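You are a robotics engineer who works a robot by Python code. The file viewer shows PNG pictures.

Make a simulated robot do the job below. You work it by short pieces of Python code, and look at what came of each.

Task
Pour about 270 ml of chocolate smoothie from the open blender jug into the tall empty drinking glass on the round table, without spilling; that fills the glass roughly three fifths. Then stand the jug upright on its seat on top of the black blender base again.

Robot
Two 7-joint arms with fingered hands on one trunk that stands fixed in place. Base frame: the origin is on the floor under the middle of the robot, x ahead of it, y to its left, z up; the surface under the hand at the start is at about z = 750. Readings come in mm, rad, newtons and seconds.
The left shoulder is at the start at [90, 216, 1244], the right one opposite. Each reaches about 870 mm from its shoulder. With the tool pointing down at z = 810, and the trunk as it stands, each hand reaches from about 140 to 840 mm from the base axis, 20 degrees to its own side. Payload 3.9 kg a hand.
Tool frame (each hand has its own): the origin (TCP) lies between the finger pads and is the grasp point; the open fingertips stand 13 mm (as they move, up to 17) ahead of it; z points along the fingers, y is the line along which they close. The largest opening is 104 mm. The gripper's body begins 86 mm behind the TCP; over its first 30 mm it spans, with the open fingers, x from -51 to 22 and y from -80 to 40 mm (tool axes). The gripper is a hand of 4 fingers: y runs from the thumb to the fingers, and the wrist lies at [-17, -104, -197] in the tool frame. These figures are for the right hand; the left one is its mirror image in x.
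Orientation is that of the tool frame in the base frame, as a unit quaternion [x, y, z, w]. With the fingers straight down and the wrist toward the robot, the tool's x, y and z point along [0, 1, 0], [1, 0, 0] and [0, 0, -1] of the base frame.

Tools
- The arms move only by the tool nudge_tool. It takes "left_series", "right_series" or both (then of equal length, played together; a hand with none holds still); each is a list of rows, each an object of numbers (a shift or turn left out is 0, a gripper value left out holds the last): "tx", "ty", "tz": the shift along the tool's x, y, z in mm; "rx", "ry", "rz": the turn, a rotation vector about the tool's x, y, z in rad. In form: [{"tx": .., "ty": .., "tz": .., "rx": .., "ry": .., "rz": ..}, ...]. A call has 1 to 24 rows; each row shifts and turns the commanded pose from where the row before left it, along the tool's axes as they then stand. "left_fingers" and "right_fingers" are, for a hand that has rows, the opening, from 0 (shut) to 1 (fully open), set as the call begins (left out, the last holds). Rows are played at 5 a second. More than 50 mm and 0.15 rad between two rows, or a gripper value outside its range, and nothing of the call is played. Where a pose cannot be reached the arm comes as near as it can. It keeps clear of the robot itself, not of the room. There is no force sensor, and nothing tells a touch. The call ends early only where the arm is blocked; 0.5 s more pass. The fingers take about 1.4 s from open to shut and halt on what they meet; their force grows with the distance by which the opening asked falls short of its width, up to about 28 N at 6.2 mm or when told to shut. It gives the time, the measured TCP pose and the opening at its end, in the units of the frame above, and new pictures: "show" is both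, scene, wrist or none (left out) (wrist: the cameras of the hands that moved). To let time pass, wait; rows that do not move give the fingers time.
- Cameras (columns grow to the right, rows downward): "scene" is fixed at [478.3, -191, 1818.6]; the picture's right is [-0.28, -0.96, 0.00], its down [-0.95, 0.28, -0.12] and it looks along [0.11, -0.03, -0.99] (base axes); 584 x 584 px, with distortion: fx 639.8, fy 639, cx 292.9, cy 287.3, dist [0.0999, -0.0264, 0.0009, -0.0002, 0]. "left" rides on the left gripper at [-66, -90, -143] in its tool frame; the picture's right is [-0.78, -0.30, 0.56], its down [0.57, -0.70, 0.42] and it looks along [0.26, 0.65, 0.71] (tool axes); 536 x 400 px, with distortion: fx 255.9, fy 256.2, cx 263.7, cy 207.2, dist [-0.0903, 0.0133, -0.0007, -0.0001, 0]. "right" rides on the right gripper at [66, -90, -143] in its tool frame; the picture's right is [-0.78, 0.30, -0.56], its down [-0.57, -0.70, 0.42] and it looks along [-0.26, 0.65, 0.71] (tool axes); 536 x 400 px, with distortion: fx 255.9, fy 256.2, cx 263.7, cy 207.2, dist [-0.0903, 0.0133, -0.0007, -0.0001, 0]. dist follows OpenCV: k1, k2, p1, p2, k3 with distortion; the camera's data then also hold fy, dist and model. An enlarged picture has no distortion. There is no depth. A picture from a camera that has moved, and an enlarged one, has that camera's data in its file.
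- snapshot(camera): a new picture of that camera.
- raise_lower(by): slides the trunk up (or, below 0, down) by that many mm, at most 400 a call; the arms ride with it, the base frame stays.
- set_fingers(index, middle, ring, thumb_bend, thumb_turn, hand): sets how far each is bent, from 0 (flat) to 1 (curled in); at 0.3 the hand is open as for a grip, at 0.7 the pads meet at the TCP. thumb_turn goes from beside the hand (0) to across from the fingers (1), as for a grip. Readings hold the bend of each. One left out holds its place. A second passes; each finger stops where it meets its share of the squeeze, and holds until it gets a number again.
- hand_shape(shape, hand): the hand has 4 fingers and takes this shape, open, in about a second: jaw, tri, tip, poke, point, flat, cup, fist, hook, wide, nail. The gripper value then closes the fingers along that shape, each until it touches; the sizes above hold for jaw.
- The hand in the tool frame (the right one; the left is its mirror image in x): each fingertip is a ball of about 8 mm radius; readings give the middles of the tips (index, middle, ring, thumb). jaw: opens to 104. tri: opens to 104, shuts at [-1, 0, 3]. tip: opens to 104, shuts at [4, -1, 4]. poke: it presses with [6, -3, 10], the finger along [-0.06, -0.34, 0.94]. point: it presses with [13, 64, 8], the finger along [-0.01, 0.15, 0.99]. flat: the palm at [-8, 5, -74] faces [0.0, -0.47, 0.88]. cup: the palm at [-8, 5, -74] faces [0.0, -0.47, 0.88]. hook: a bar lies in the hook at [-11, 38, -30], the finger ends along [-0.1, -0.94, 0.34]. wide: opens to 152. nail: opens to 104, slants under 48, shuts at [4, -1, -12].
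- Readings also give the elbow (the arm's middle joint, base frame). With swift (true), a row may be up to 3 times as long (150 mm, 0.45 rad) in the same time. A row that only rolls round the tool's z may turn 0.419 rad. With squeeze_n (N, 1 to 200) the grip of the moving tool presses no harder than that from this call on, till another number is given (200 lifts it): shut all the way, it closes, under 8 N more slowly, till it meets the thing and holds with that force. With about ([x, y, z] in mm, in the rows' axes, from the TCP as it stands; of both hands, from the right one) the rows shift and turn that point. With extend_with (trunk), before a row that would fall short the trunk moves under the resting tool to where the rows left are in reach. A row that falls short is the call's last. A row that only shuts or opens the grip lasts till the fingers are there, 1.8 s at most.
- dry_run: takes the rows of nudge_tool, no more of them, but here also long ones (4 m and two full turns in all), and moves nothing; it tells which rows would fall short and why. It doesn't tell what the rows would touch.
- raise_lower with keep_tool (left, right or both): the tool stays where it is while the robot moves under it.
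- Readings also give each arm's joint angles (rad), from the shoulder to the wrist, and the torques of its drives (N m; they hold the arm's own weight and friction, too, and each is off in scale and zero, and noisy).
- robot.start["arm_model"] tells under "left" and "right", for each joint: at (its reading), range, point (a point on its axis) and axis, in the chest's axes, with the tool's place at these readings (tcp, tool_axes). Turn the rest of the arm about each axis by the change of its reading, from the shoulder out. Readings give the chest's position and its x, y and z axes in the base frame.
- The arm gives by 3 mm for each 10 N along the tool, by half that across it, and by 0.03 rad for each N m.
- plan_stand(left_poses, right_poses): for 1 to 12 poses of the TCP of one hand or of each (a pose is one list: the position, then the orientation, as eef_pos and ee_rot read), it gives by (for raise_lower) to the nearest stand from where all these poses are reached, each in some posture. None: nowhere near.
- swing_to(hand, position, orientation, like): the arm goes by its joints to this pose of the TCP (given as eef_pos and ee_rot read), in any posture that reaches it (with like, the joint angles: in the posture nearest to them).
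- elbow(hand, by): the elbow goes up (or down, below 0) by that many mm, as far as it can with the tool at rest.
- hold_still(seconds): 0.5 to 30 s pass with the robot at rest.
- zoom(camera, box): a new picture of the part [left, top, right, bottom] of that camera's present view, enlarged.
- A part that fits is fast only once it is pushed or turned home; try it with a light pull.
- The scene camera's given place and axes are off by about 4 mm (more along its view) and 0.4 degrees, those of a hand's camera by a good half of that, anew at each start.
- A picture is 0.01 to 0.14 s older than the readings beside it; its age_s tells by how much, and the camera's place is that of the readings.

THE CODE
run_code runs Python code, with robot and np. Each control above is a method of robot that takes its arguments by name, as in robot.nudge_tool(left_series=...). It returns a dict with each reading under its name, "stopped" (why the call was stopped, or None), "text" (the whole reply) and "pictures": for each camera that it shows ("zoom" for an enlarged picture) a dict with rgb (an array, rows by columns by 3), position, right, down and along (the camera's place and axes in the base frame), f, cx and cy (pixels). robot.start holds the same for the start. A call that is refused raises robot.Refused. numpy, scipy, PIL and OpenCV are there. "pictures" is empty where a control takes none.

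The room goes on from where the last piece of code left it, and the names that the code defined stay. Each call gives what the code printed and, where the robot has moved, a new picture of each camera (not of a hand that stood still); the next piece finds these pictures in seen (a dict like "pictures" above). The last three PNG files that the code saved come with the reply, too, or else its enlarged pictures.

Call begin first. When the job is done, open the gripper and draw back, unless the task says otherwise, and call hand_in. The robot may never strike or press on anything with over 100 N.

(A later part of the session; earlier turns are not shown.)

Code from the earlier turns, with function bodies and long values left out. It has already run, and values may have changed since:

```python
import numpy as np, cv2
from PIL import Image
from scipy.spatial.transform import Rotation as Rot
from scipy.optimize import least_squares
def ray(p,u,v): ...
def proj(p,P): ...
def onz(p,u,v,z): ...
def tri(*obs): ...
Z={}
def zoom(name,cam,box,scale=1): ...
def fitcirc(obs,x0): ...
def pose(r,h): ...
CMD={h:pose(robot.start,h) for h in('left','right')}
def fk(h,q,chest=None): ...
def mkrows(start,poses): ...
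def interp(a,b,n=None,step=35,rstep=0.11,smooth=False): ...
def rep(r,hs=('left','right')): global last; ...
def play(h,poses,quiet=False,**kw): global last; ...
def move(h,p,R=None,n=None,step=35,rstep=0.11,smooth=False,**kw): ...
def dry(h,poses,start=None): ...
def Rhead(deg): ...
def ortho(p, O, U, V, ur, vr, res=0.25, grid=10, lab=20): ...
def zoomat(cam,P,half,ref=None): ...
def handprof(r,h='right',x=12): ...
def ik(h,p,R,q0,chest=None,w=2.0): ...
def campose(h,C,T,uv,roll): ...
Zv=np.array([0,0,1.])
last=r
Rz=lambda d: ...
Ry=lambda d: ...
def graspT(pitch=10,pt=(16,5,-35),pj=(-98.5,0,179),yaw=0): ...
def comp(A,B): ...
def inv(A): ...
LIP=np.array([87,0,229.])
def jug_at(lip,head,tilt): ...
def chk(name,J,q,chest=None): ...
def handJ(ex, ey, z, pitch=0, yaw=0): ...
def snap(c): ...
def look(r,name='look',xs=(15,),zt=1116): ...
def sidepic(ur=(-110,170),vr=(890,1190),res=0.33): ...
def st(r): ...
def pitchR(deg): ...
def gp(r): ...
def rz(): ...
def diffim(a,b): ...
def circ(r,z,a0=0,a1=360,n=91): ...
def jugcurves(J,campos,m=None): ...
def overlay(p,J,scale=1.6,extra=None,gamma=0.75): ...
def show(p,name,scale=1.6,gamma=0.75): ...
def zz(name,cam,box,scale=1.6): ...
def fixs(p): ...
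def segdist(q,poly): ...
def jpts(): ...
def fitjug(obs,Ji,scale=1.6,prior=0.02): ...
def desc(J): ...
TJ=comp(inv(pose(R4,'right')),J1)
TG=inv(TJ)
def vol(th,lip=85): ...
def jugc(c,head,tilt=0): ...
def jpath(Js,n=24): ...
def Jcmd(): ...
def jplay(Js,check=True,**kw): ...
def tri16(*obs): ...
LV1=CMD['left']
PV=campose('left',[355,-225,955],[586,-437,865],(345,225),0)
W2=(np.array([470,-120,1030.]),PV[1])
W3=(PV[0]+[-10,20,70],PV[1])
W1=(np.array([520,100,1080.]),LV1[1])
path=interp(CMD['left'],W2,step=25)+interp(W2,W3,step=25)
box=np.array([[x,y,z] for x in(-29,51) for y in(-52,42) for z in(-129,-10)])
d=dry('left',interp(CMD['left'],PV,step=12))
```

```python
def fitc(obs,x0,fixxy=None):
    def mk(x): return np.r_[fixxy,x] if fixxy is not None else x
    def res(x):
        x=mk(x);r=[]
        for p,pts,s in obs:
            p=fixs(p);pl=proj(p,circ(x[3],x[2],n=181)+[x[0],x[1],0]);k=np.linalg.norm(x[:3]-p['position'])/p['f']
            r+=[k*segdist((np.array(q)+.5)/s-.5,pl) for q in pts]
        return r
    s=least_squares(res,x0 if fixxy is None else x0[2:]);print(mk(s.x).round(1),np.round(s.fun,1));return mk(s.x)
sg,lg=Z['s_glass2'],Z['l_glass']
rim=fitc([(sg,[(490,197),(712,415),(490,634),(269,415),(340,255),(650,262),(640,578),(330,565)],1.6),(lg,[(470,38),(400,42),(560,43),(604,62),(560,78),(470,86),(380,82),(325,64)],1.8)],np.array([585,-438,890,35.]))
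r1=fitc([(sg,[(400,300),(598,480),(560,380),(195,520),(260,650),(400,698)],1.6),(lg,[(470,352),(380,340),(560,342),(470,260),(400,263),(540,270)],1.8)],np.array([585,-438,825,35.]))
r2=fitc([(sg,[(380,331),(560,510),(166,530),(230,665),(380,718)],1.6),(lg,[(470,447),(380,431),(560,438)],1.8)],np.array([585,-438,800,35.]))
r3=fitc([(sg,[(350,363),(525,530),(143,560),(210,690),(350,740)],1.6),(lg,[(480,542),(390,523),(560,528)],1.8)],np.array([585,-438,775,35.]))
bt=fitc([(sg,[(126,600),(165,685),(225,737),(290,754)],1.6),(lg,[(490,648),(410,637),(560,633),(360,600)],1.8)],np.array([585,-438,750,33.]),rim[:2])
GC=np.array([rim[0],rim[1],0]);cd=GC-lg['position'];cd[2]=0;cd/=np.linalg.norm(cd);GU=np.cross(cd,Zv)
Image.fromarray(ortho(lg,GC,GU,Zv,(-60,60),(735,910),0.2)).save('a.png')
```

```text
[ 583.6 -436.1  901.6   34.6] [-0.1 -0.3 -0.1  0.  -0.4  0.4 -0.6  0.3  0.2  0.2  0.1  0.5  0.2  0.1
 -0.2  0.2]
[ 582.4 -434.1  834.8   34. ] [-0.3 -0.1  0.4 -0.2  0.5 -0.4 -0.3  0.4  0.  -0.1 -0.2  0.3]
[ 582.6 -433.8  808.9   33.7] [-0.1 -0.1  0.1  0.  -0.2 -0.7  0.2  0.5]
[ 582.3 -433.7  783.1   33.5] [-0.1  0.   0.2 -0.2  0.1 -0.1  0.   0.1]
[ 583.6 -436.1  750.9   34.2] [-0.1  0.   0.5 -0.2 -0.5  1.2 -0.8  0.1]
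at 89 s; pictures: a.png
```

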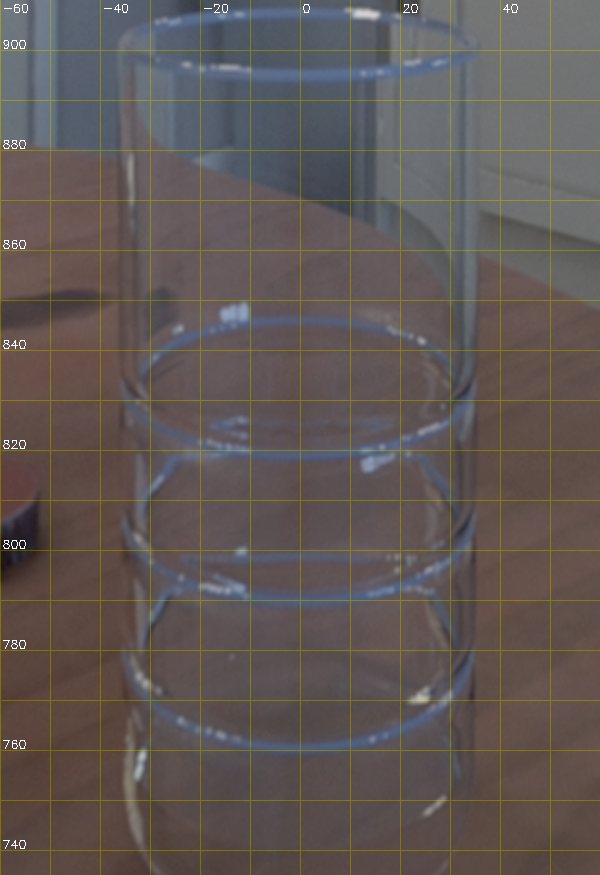

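```python
GC=np.array([583.5,-436,0]);GZ=902.
a_=np.radians(np.arange(-180,180,4));zs=np.arange(0,229.1,3.0)
AA,ZS=np.meshgrid(a_,np.r_[zs,229]);RR=np.where(ZS<31,59,57+(ZS-30)*18.5/199)+12.5*np.exp(-(AA/0.26)**2)*np.clip((ZS-200)/29,0,1)**1.6
SURF=np.stack([RR*np.cos(AA),RR*np.sin(AA),ZS],-1).reshape(-1,3)
def clear(J):
    P=SURF@J[1].T+J[0];d=np.hypot(P[:,0]-GC[0],P[:,1]-GC[1])
    return round(float(np.hypot(np.maximum(d-36,0)+np.maximum(33-d,0),np.maximum(P[:,2]-GZ,0)).min()),1),round(float(P[:,2].min()-750),1)
HD=65;EP=np.array([np.cos(np.radians(HD)),np.sin(np.radians(HD)),0]);LP_=np.cross(Zv,EP)
def pourJ(tilt,z,back=14,side=0): return jug_at(GC+[0,0,z]-back*EP+side*LP_,HD,tilt)
for t,z in((28,1010),(35,960),(38,940),(40,932),(42,928),(45,925),(48,922),(50,922)): print(t,z,clear(pourJ(t,z)))
Js=jpath([Jcmd(),pourJ(19,1120,18),pourJ(28,1010,16)])
print([clear(j) for j in Js[::3]])
ra=rz()
r=jplay(Js);st(r)
rb=rz();Image.fromarray(diffim(ra,rb)).save('rr.png')
R6=r;J=comp(pose(r,'right'),TJ);desc(J)
Z['s6']=robot.zoom(camera='scene',box=[384,170,584,370])['pictures']['zoom'];Z['l6']=robot.zoom(camera='left',box=[280,40,536,330])['pictures']['zoom']
Image.fromarray(overlay(fixs(Z['s6']),J)).save('a.png');Image.fromarray(overlay(Z['l6'],J)).save('b.png')
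```

```text
28 1010 (52.4, 71.0)
35 960 (32.2, 38.5)
38 940 (21.6, 26.8)
40 932 (17.4, 24.6)
42 928 (15.7, 26.6)
45 925 (15.1, 32.9)
48 922 (14.2, 39.6)
50 922 (15.2, 46.3)
[(80.9, 226.2), (77.1, 217.7), (74.2, 201.2), (78.0, 178.2), (83.0, 149.7), (76.7, 119.1), (65.2, 92.0), (56.1, 74.7)]
right t 94.7 pos [ 526.8 -595.7 1037.4] dpos [ 0.7 -0.6 -0.9] drot [ 0.16  0.22 -0.05] q [-0.347, 1.131, 0.059, 1.333, 0.283, 0.656, 2.295] w 87.4 bend [0.95, 1.0, 0.99, 0.35, 0.1]
  tips [[6.7, -15.7, -47.6], [-11.3, -16.9, -58.0], [-30.1, -10.2, -59.9]] tq [14.8, 28.41, 18.32, 6.04, 1.83, 3.12, 0.89] chest [3.0, -4.5, 1221.6]
jug bottom [ 498.8 -617.6  847.8] lip [ 577.5 -451.1 1009.3] head 65.1 tilt 28.0 roll(left+) -0.3
at 95 s; pictures: scene, right, rr.png, a.png, b.png
```

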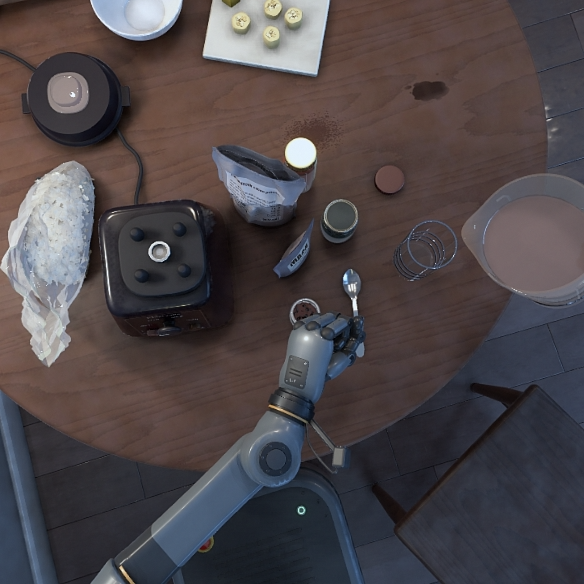

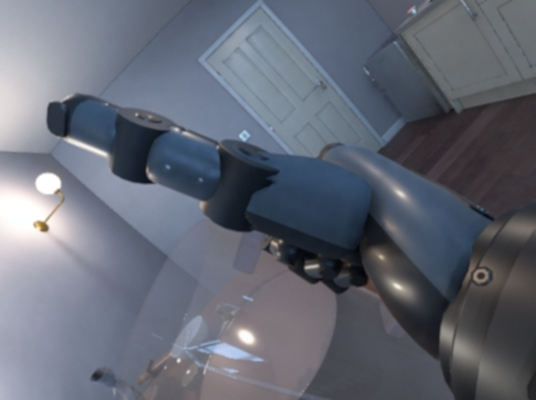

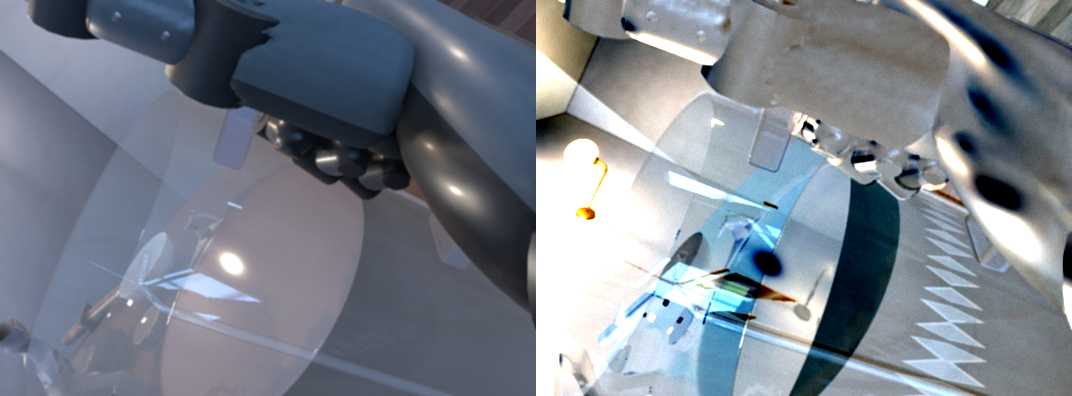

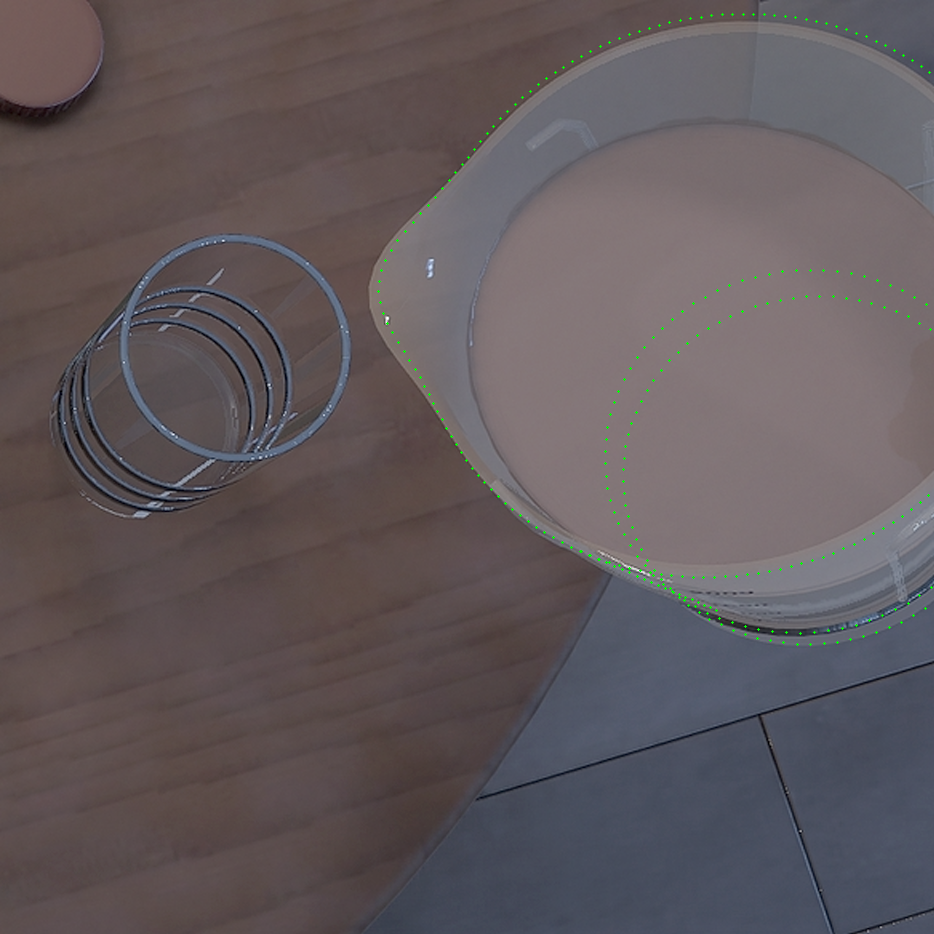

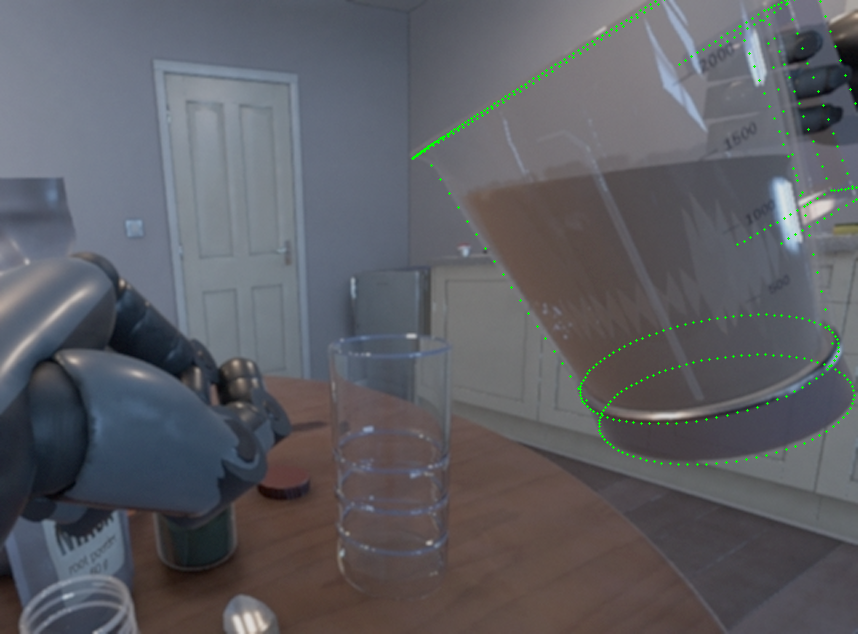

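```python
def zpour(t): return float(np.interp(t,[28,35,37,38,40,42,45,48,55],[1010,957,943,938,931,927,924,922,922]))
def PJ(t): return pourJ(t,zpour(t),15)
s=np.arange(1,19)/18;s=s*s*(3-2*s)
r=jplay([PJ(28+9*k) for k in s]);st(r)
J=comp(pose(r,'right'),TJ);desc(J);print(clear(J))
LB=[275,120,475,340]
Z['s7']=robot.zoom(camera='scene',box=[384,190,504,310])['pictures']['zoom'];Z['l7']=robot.zoom(camera='left',box=[280,80,536,330])['pictures']['zoom']
Image.fromarray(overlay(fixs(Z['s7']),J)).save('a.png');Image.fromarray(overlay(Z['l7'],J)).save('b.png')
zz('l7b','left',[300,125,420,215],1.6)
print('lip',[ (k,np.round(v,1)) for k,v in [('model',J[0]+J[1]@LIP)]])
```

```text
right t 99.0 pos [ 527.9 -588.9  994.5] dpos [-1.3 -0.4 -0.3] drot [0.19 0.14 0.03] q [-0.314, 1.119, -0.009, 1.288, 0.223, 0.639, 2.189] w 87.4 bend [0.95, 1.0, 1.0, 0.35, 0.1]
  tips [[6.5, -16.4, -47.2], [-12.0, -16.5, -59.1], [-29.6, -12.0, -61.5]] tq [14.57, 30.2, 17.7, 6.26, 1.75, 2.96, 0.81] chest [2.9, -4.5, 1221.6]
jug bottom [ 487.9 -637.3  812.1] lip [ 575.7 -449.8  943. ] head 65.2 tilt 36.9 roll(left+) -0.3
(24.1, 26.7)
lip [('model', array([ 575.7, -449.8,  943. ]))]
at 100 s; pictures: scene, right, a.png, b.png, l7b.png
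```

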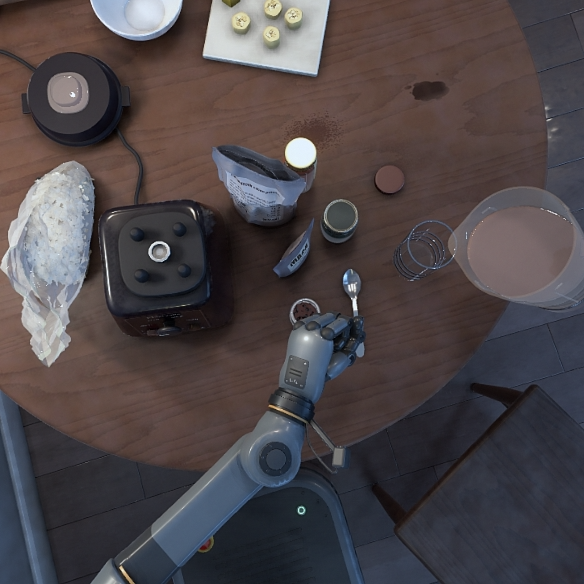

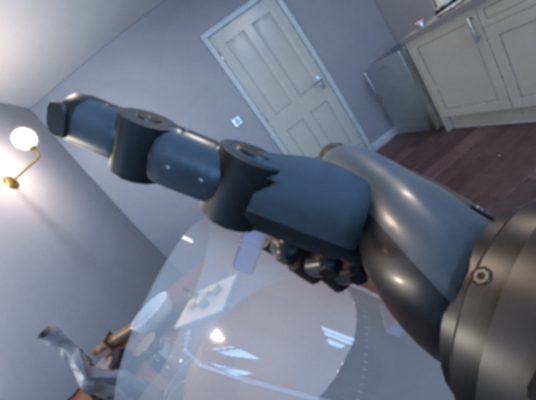

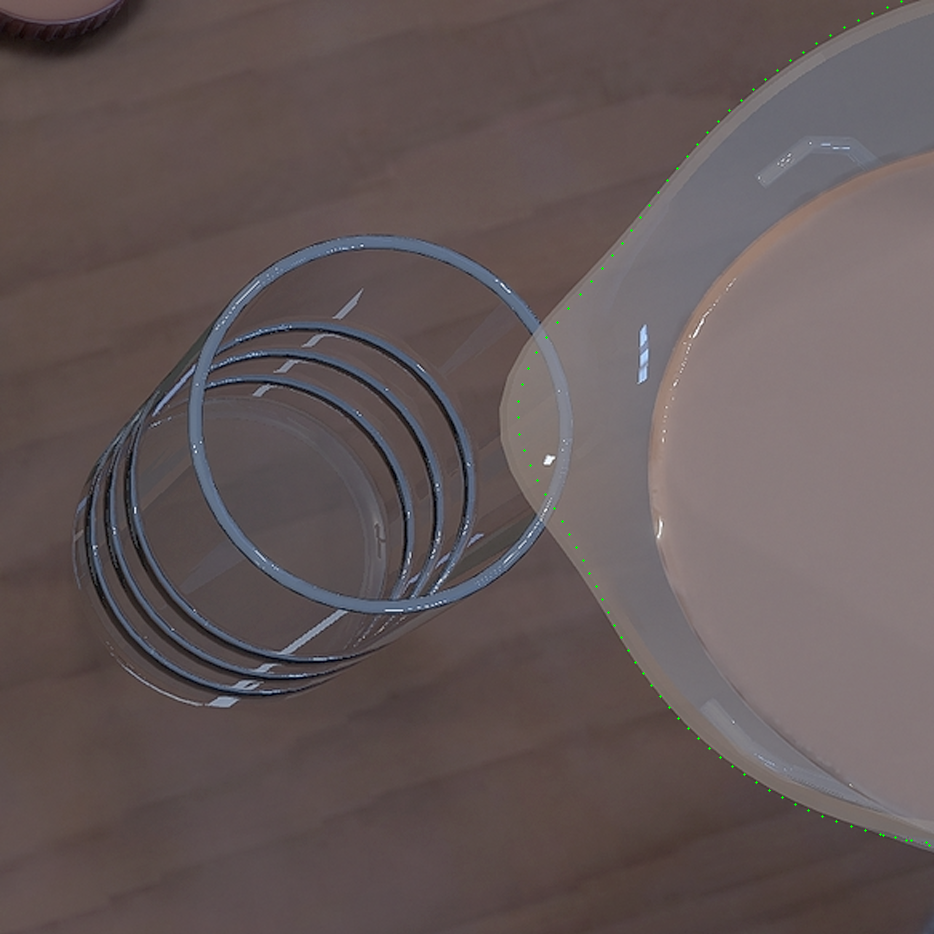

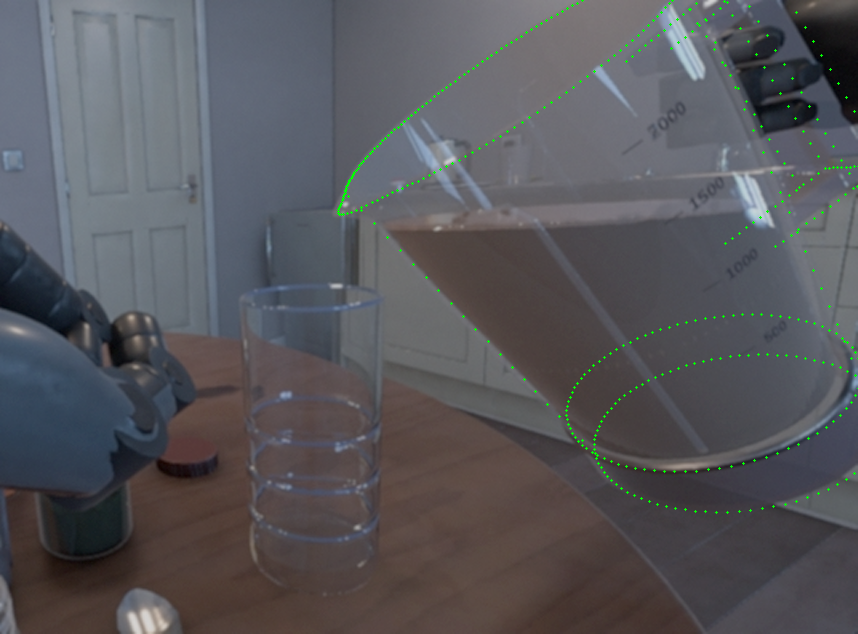

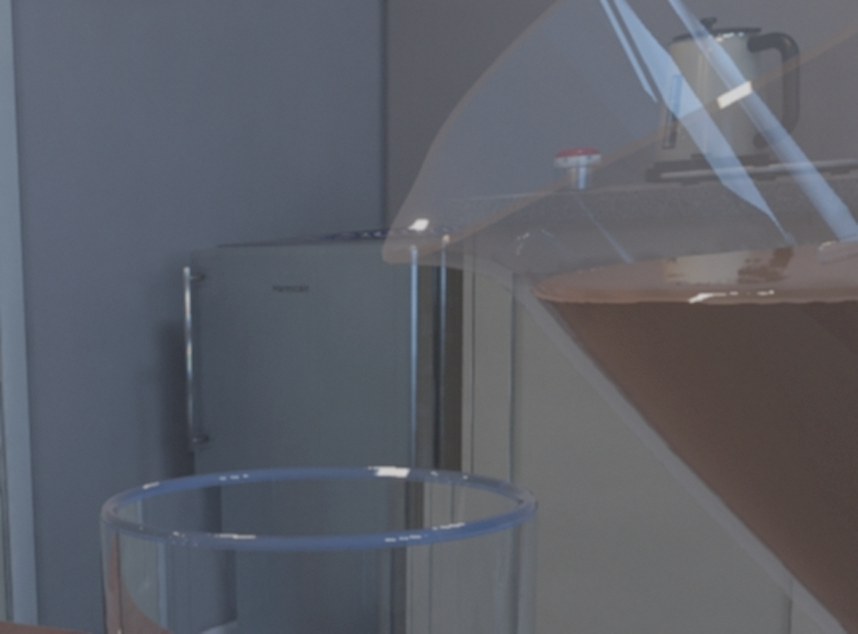

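```python
Lp,e=tri16((Z['s7'],500,412),(Z['l7b'],383,258));print('tip',Lp,e,'along',(Lp-GC)@EP,'side',(Lp-GC)@LP_)
print('tip in jug',J[1].T@(Lp-J[0]))
SIDE=-float(np.clip((Lp-GC)@LP_,-4,4))
def zpour(t): return float(np.interp(t,[28,35,37,38,40,42,45,48,55],[1010,957,943,939,933,929,926,924,924]))
def PJ(t): return pourJ(t,zpour(t),10,SIDE)
print([(t,clear(PJ(t))) for t in(38,40,42,45,48,50)])
film=[];TILT=37.
def frame(tag=''):
    z=robot.zoom(camera='left',box=[285,140,445,335]);p=z['pictures']['zoom']
    film.append((z.get('t'),TILT,p));return p
def tilt_to(t,n):
    global TILT
    r=jplay([PJ(TILT+(t-TILT)*k/n) for k in range(1,n+1)],check=False);TILT=t;return r
def gview(p,res=0.4,grid=0): return ortho(p,GC,GU,Zv,(-45,55),(740,960),res,grid)
def strip(fr,name='film',cols=8):
    ims=[]
    for t,th,p in fr:
        im=gview(p,0.45).copy();cv2.putText(im,f'{t} {th:.1f}',(3,14),0,0.5,(255,255,0),1);ims.append(im)
    while len(ims)%cols: ims.append(np.zeros_like(ims[0]))
    Image.fromarray(np.vstack([np.hstack(ims[i:i+cols]) for i in range(0,len(ims),cols)])).save(name+'.png')
d=robot.dry_run(right_series=mkrows(CMD['right'],[comp(PJ(t),TG) for t in np.arange(38,53)]));print(d['text'][:60])
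r=tilt_to(38.5,5);EMPTY=frame();print(r['t'])
r=tilt_to(40,2);frame()
strip(film,cols=2)
zz('l8','left',[300,135,420,225],1.6)
zz('s8','scene',[384,190,504,310])
```

```text
tip [ 575.194 -445.486  943.15 ] [0.8, 0.8] along -12.106940538539819 side 3.5187841941822597
tip in jug [ 89.898   2.29  231.349]
[(38, (18.0, 25.8)), (40, (15.3, 25.6)), (42, (13.8, 27.6)), (45, (13.4, 33.9)), (48, (13.7, 41.6)), (50, (14.9, 48.3))]
every row is in reach
right fingertips at the last pose, as 
101.3
at 104 s; pictures: scene, right, film.png, l8.png, s8.png
```

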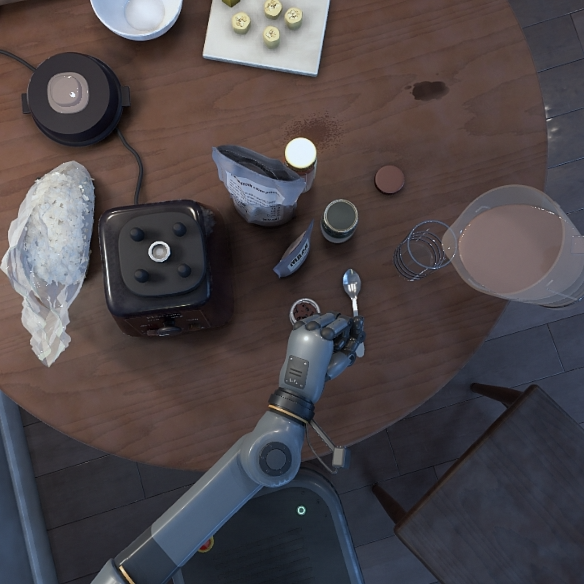

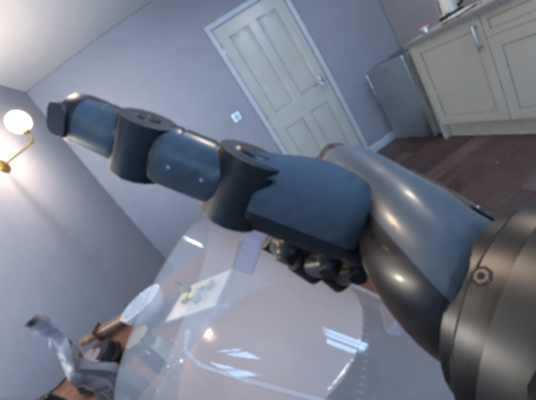

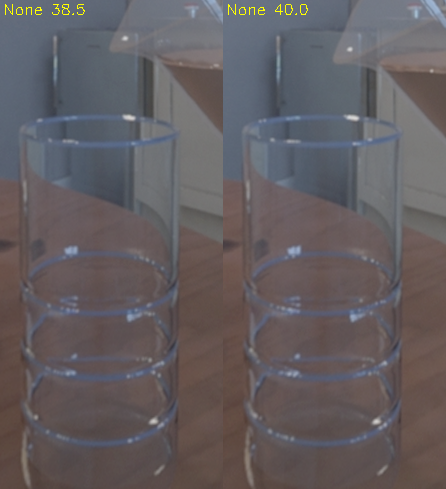

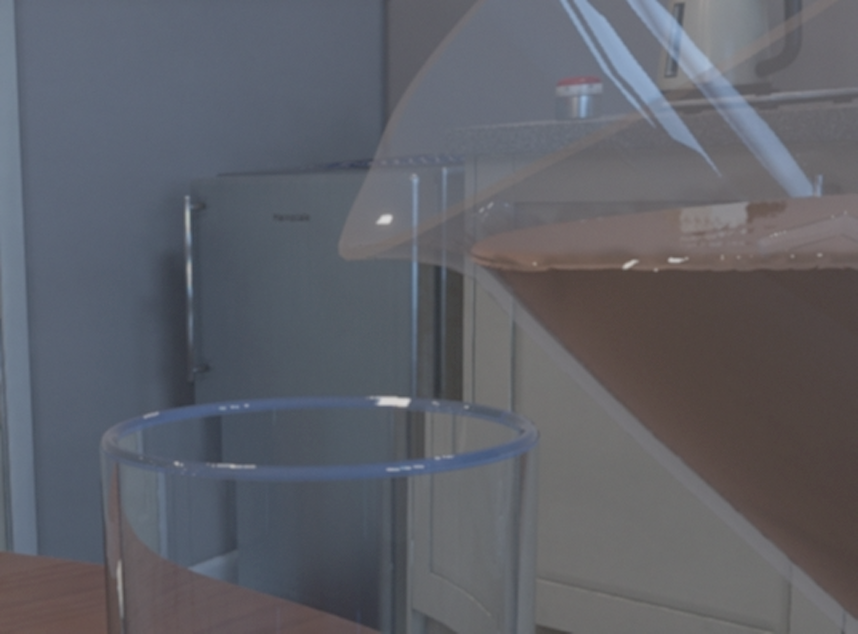

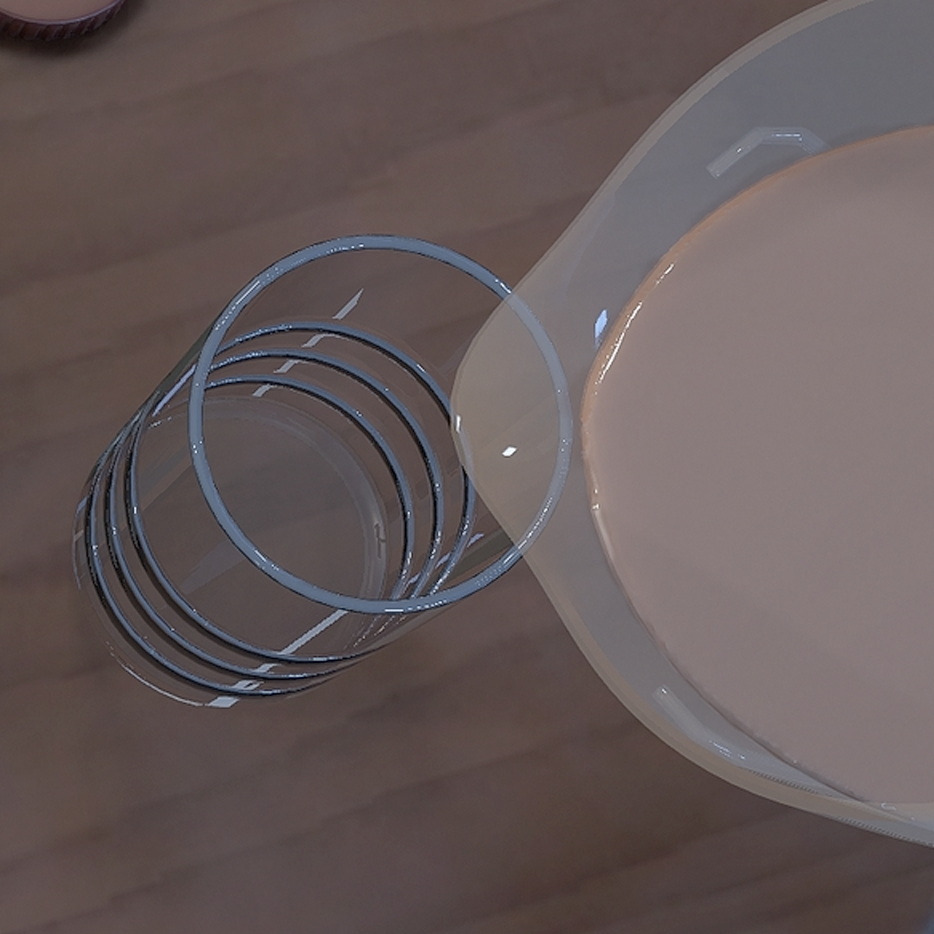

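```python
import re
film=[]
def frame():
    z=robot.zoom(camera='left',box=[285,140,445,335]);p=z['pictures']['zoom']
    film.append((last['t'],TILT,p));return p
def hold(s):
    global last
    last=robot.hold_still(seconds=s);return last
for t in(41.5,43,44.5):
    r=tilt_to(t,2);frame()
ZS1=robot.zoom(camera='scene',box=[384,190,504,310])['pictures']['zoom']
hold(0.5);frame();hold(0.5);frame()
r=tilt_to(39,4);frame();hold(1);frame();hold(1);frame()
st(last)
strip(film,cols=8);show(ZS1,'s9',1.3)
zz('l9','left',[285,170,445,335],1.6)
```

```text
right t 118.9 pos [ 535.8 -583.2  994.5] dpos [0.5 0.5 1.6] drot [-0.05  0.13  0.14] q [-0.291, 1.093, 0.012, 1.281, 0.12, 0.613, 2.224] w 87.5 bend [0.95, 1.0, 1.0, 0.35, 0.1]
  tips [[6.5, -16.4, -47.2], [-11.3, -17.4, -58.1], [-29.7, -10.9, -60.8]] tq [15.21, 29.41, 17.34, 6.05, 1.74, 2.82, 0.81] chest [3.9, -2.9, 1224.3]
at 122 s; pictures: scene, film.png, s9.png, l9.png
```

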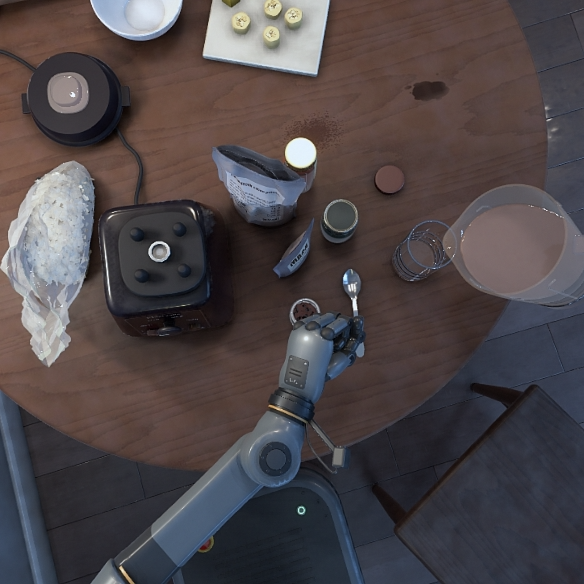

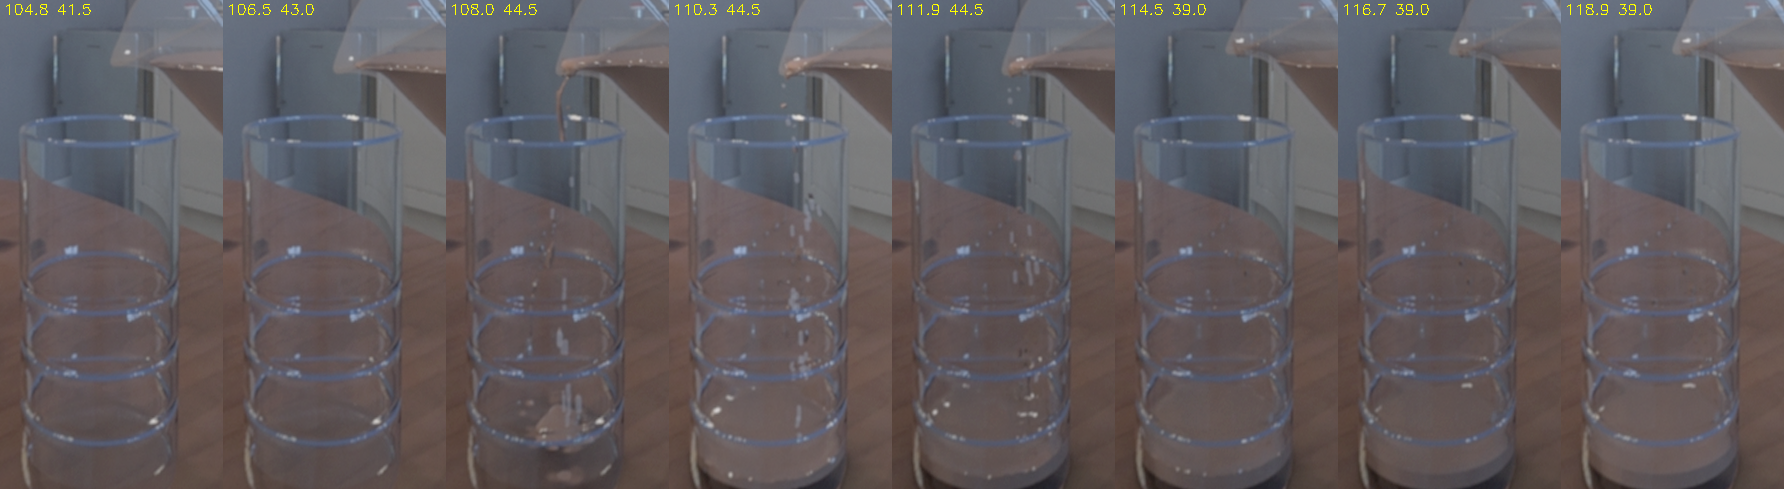

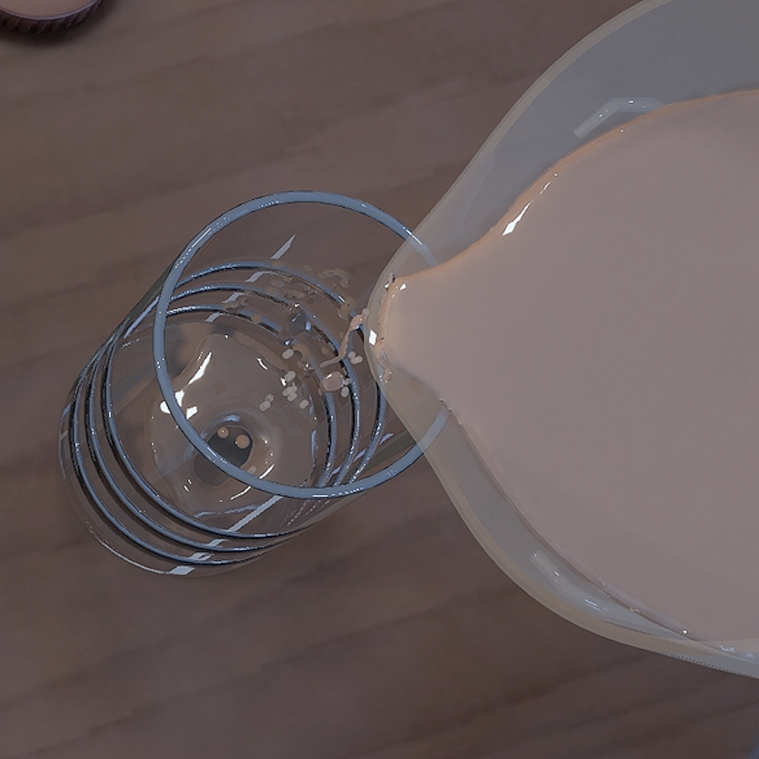

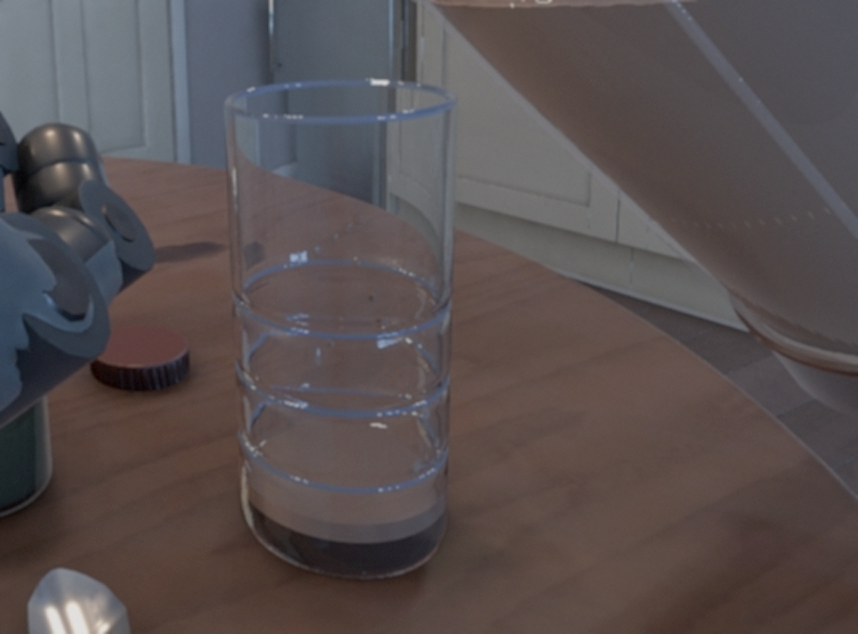

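```python
def nearz(p,u,v,s=1.6,rad=32.4):
    o,d=ray(p,(u+.5)/s-.5,(v+.5)/s-.5);oc=o[:2]-GC[:2]-[-1,1.5];a=d[:2]@d[:2];b=2*oc@d[:2];c=oc@oc-rad**2
    t=(-b-np.sqrt(b*b-4*a*c))/(2*a);return round(float(o[2]+t*d[2]),1)
print('level',nearz(Z['l9'],350,525),'floor',nearz(Z['l9'],350,543),'foot',nearz(Z['l9'],350,578,rad=34),'rings',[nearz(Z['l9'],350,v,rad=34) for v in(490,414,336)],'rim',nearz(Z['l9'],345,121,rad=34.6))
def PJ(t): return pourJ(t,zpour(t),7,SIDE)
print([(t,clear(PJ(t))) for t in(39,42,45,48,50,53)])
def gview(p,res=0.4,grid=0): return ortho(p,GC,GU,Zv,(-45,55),(725,950),res,grid)
film=[]
tilt_to(43.5,6)
for t in(45.5,47.3,49):
    r=tilt_to(t,4);frame()
ZS1=robot.zoom(camera='scene',box=[384,190,504,310])['pictures']['zoom']
frame();hold(0.5);frame()
r=tilt_to(43,4);frame();hold(1);frame();hold(1);frame()
st(last)
strip(film,cols=8);show(ZS1,'s9',1.3)
zz('l10','left',[285,170,445,335],1.6)
```

```text
level 769.5 floor 763.0 foot 751.4 rings [783.0, 809.2, 835.1] rim 901.9
[(39, (14.5, 25.7)), (42, (11.8, 27.6)), (45, (11.5, 33.9)), (48, (11.9, 41.6)), (50, (13.2, 48.3)), (53, (15.0, 58.5))]
right t 141.8 pos [ 538.5 -579.   994.2] dpos [ 0.1 -1.9 -0.6] drot [-0.26  0.29  0.15] q [-0.319, 1.122, 0.019, 1.328, 0.108, 0.559, 2.197] w 87.5 bend [0.95, 1.0, 1.0, 0.35, 0.1]
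  tips [[6.5, -16.4, -47.2], [-11.5, -17.2, -59.5], [-29.7, -10.9, -60.8]] tq [14.37, 28.64, 17.35, 5.77, 1.55, 2.6, 0.59] chest [3.7, -2.7, 1224.4]
at 142 s; pictures: scene, right, film.png, s9.png, l10.png
```

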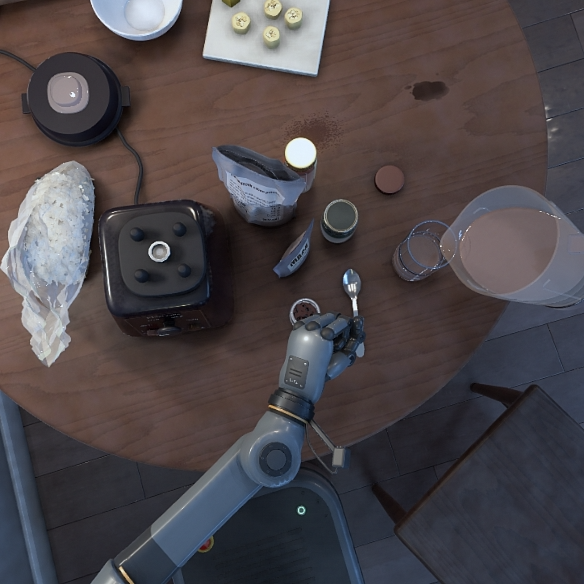

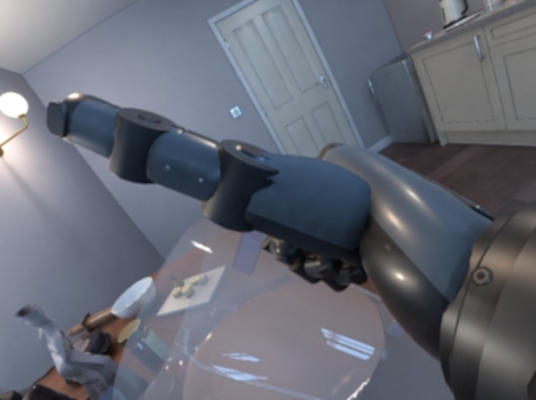

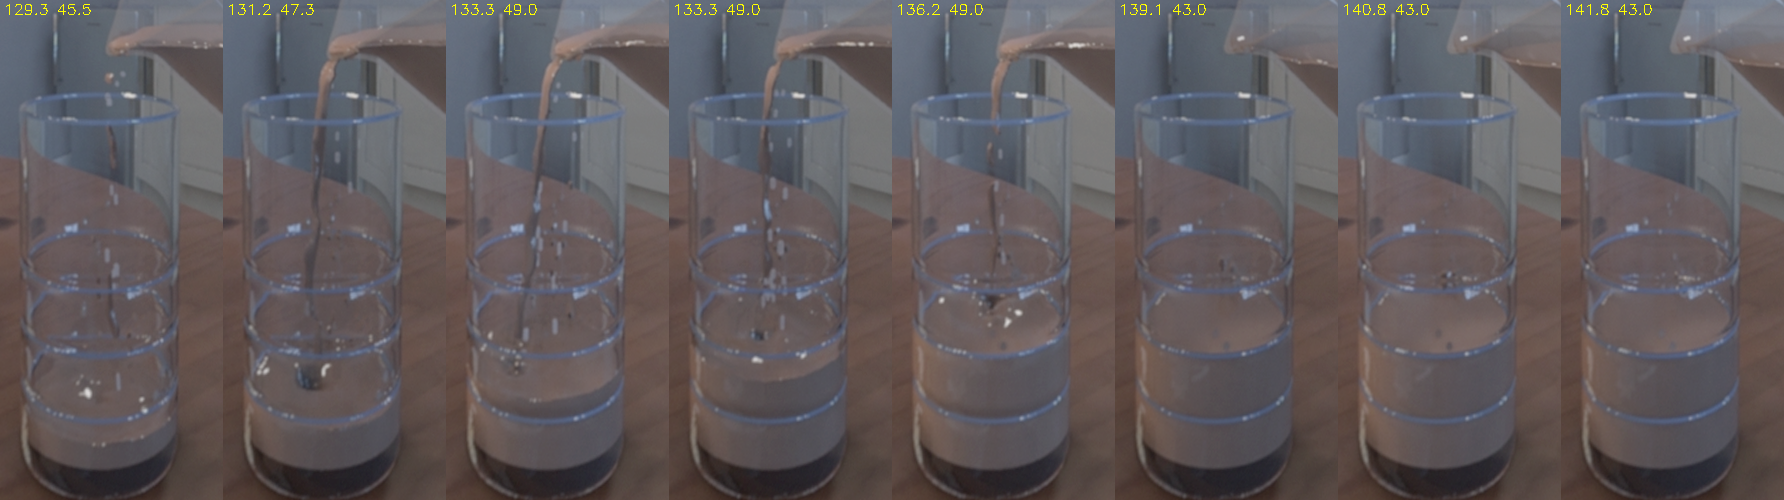

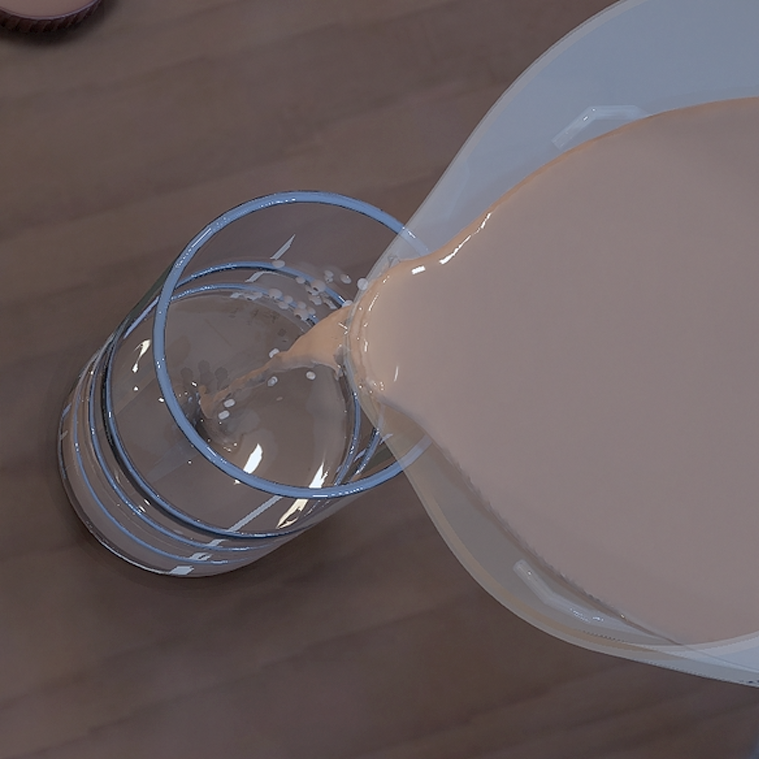

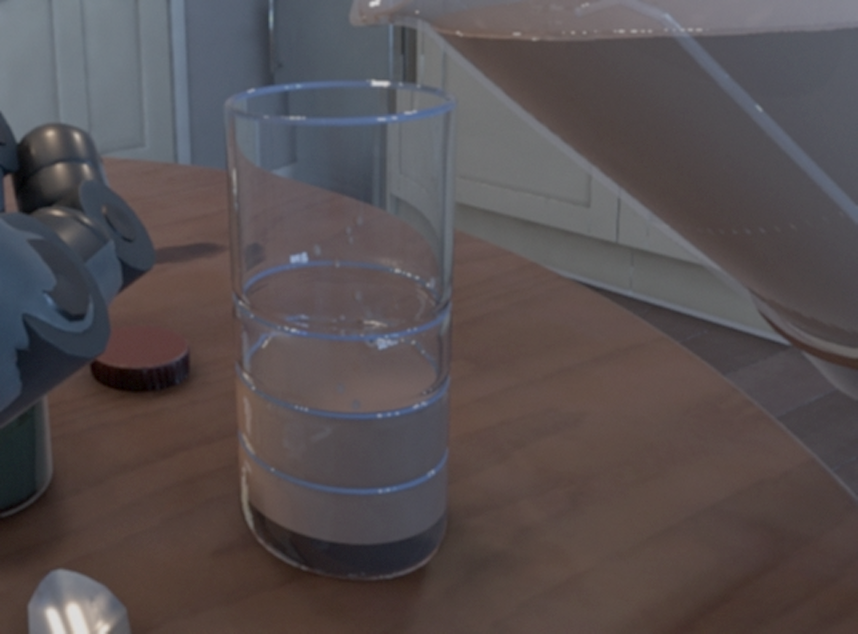

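```python
film=[]
tilt_to(48.3,6)
for t in(50,51.6):
    r=tilt_to(t,4);frame()
frame();frame();hold(0.5);frame()
r=tilt_to(45.5,4);frame();hold(1);frame();hold(1);frame()
st(last)
strip(film,cols=8)
zz('l11','left',[295,190,405,335],1.6)
zz('s11','scene',[380,200,480,300],1.3)
```

```text
right t 155.6 pos [ 539.9 -574.5  998.8] dpos [ 0.3 -0.2  0.3] drot [-0.07  0.27 -0.03] q [-0.337, 1.143, 0.03, 1.36, 0.099, 0.522, 2.189] w 87.5 bend [0.95, 1.0, 1.0, 0.35, 0.1]
  tips [[6.5, -14.9, -46.8], [-11.5, -17.2, -59.5], [-30.1, -9.8, -61.7]] tq [14.02, 28.12, 17.19, 5.67, 1.33, 2.31, 0.53] chest [3.6, -2.6, 1224.4]
at 156 s; pictures: scene, right, film.png, l11.png, s11.png
```

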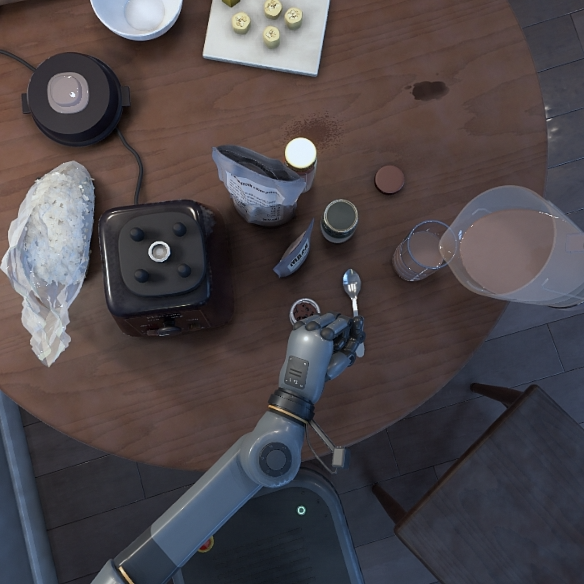

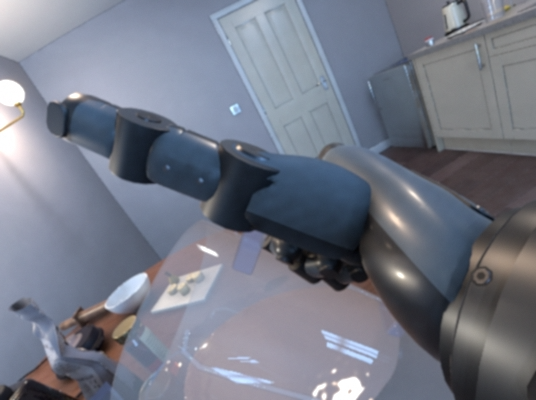

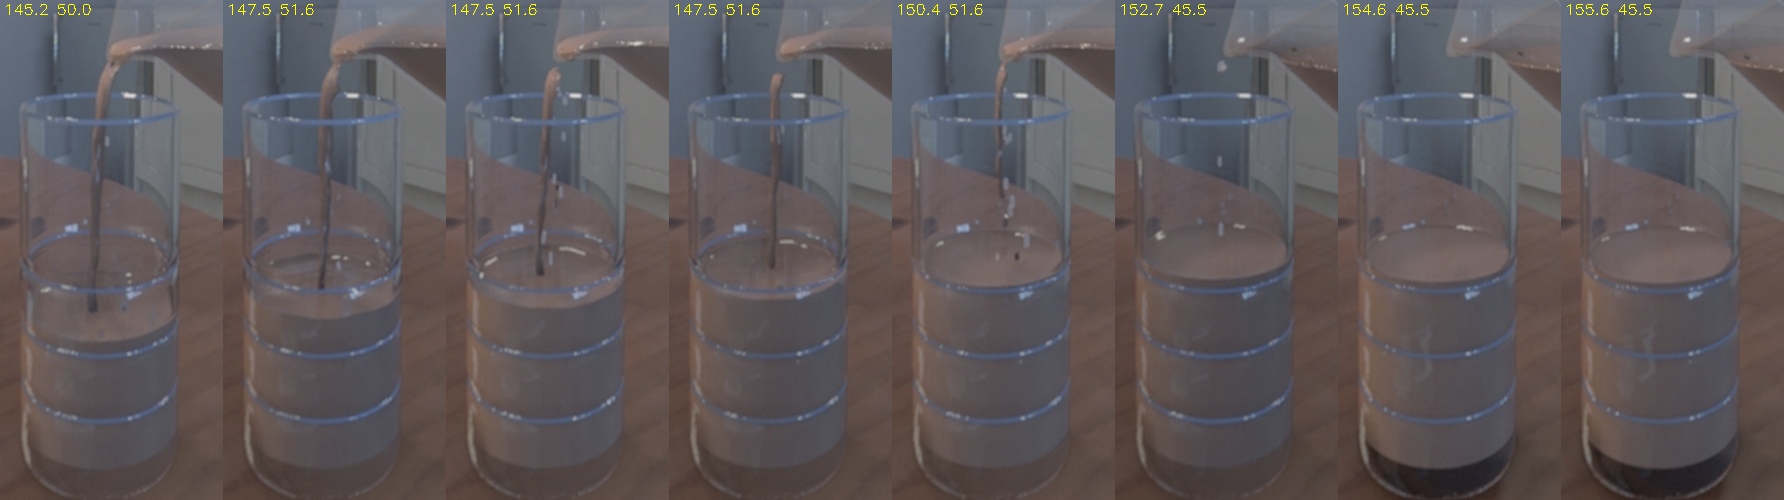

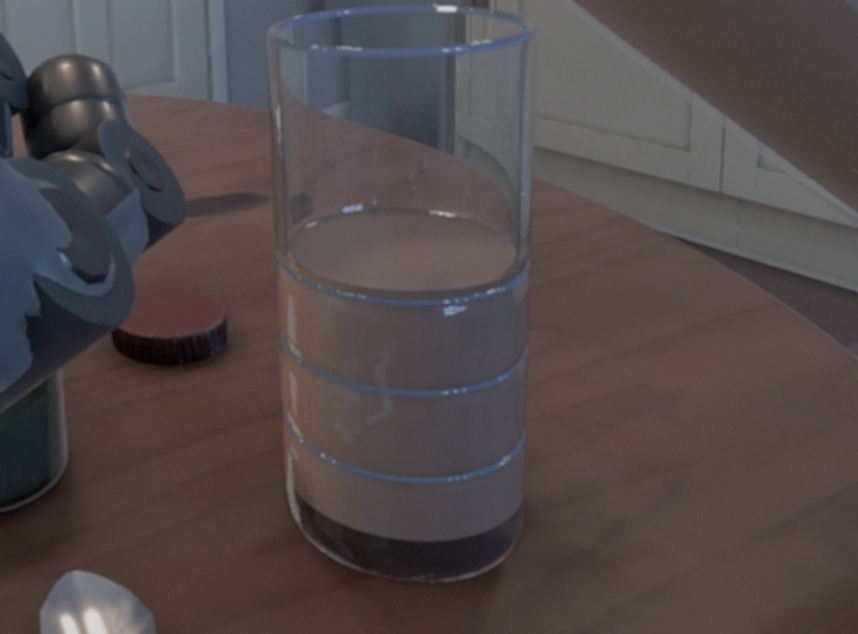

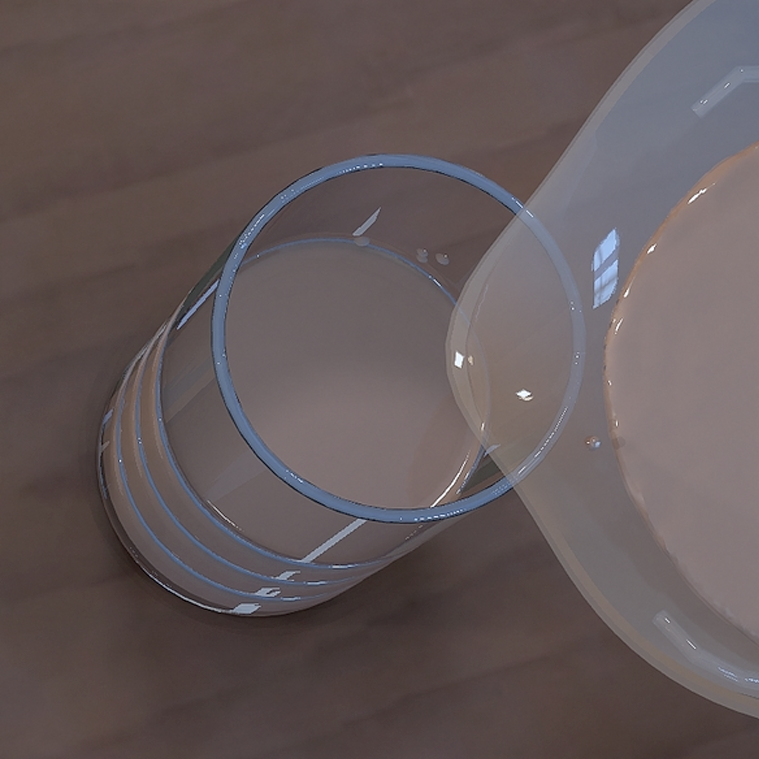

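```python
p=Z['l11'];lv=nearz(p,410,290.5);fl=nearz(p,410,541)
print('level',lv,'floor',fl,'rings',[nearz(p,410,v,rad=34) for v in(481,393,302)],'rim',nearz(p,405,52,rad=34.6))
s11=Z['s11']
inner=fitc([(s11,[(390,167),(225,340),(300,478),(410,508),(500,208),(270,220)],1.3)],np.array([583.5,-436,902,33.]),GC[:2])
def gvol(z,fl=763.3,r0=32.0,r1=33.4):
    zs=np.linspace(fl,z,50);r=r0+(r1-r0)*(zs-fl)/(902.5-fl);return np.pi*np.mean(r*r)*(z-fl)/1000
print('now',gvol(lv),'cap',gvol(902.5),[(z,round(gvol(z))) for z in(842,844,846,848)])
Image.fromarray(ortho(p,GC,GU,Zv,(-50,50),(730,910),0.2)).save('a.png')
```

```text
level 837.7 floor 763.1 rings [782.7, 809.0, 835.1] rim 902.3
[ 583.5 -436.   900.2   33.1] [ 0.5 -0.1  0.1 -0.3 -0.4  0.2]
now 244.98492251164652 cap 467.6852289596932 [(842, 259), (844, 266), (846, 273), (848, 280)]
at 156 s; pictures: a.png
```

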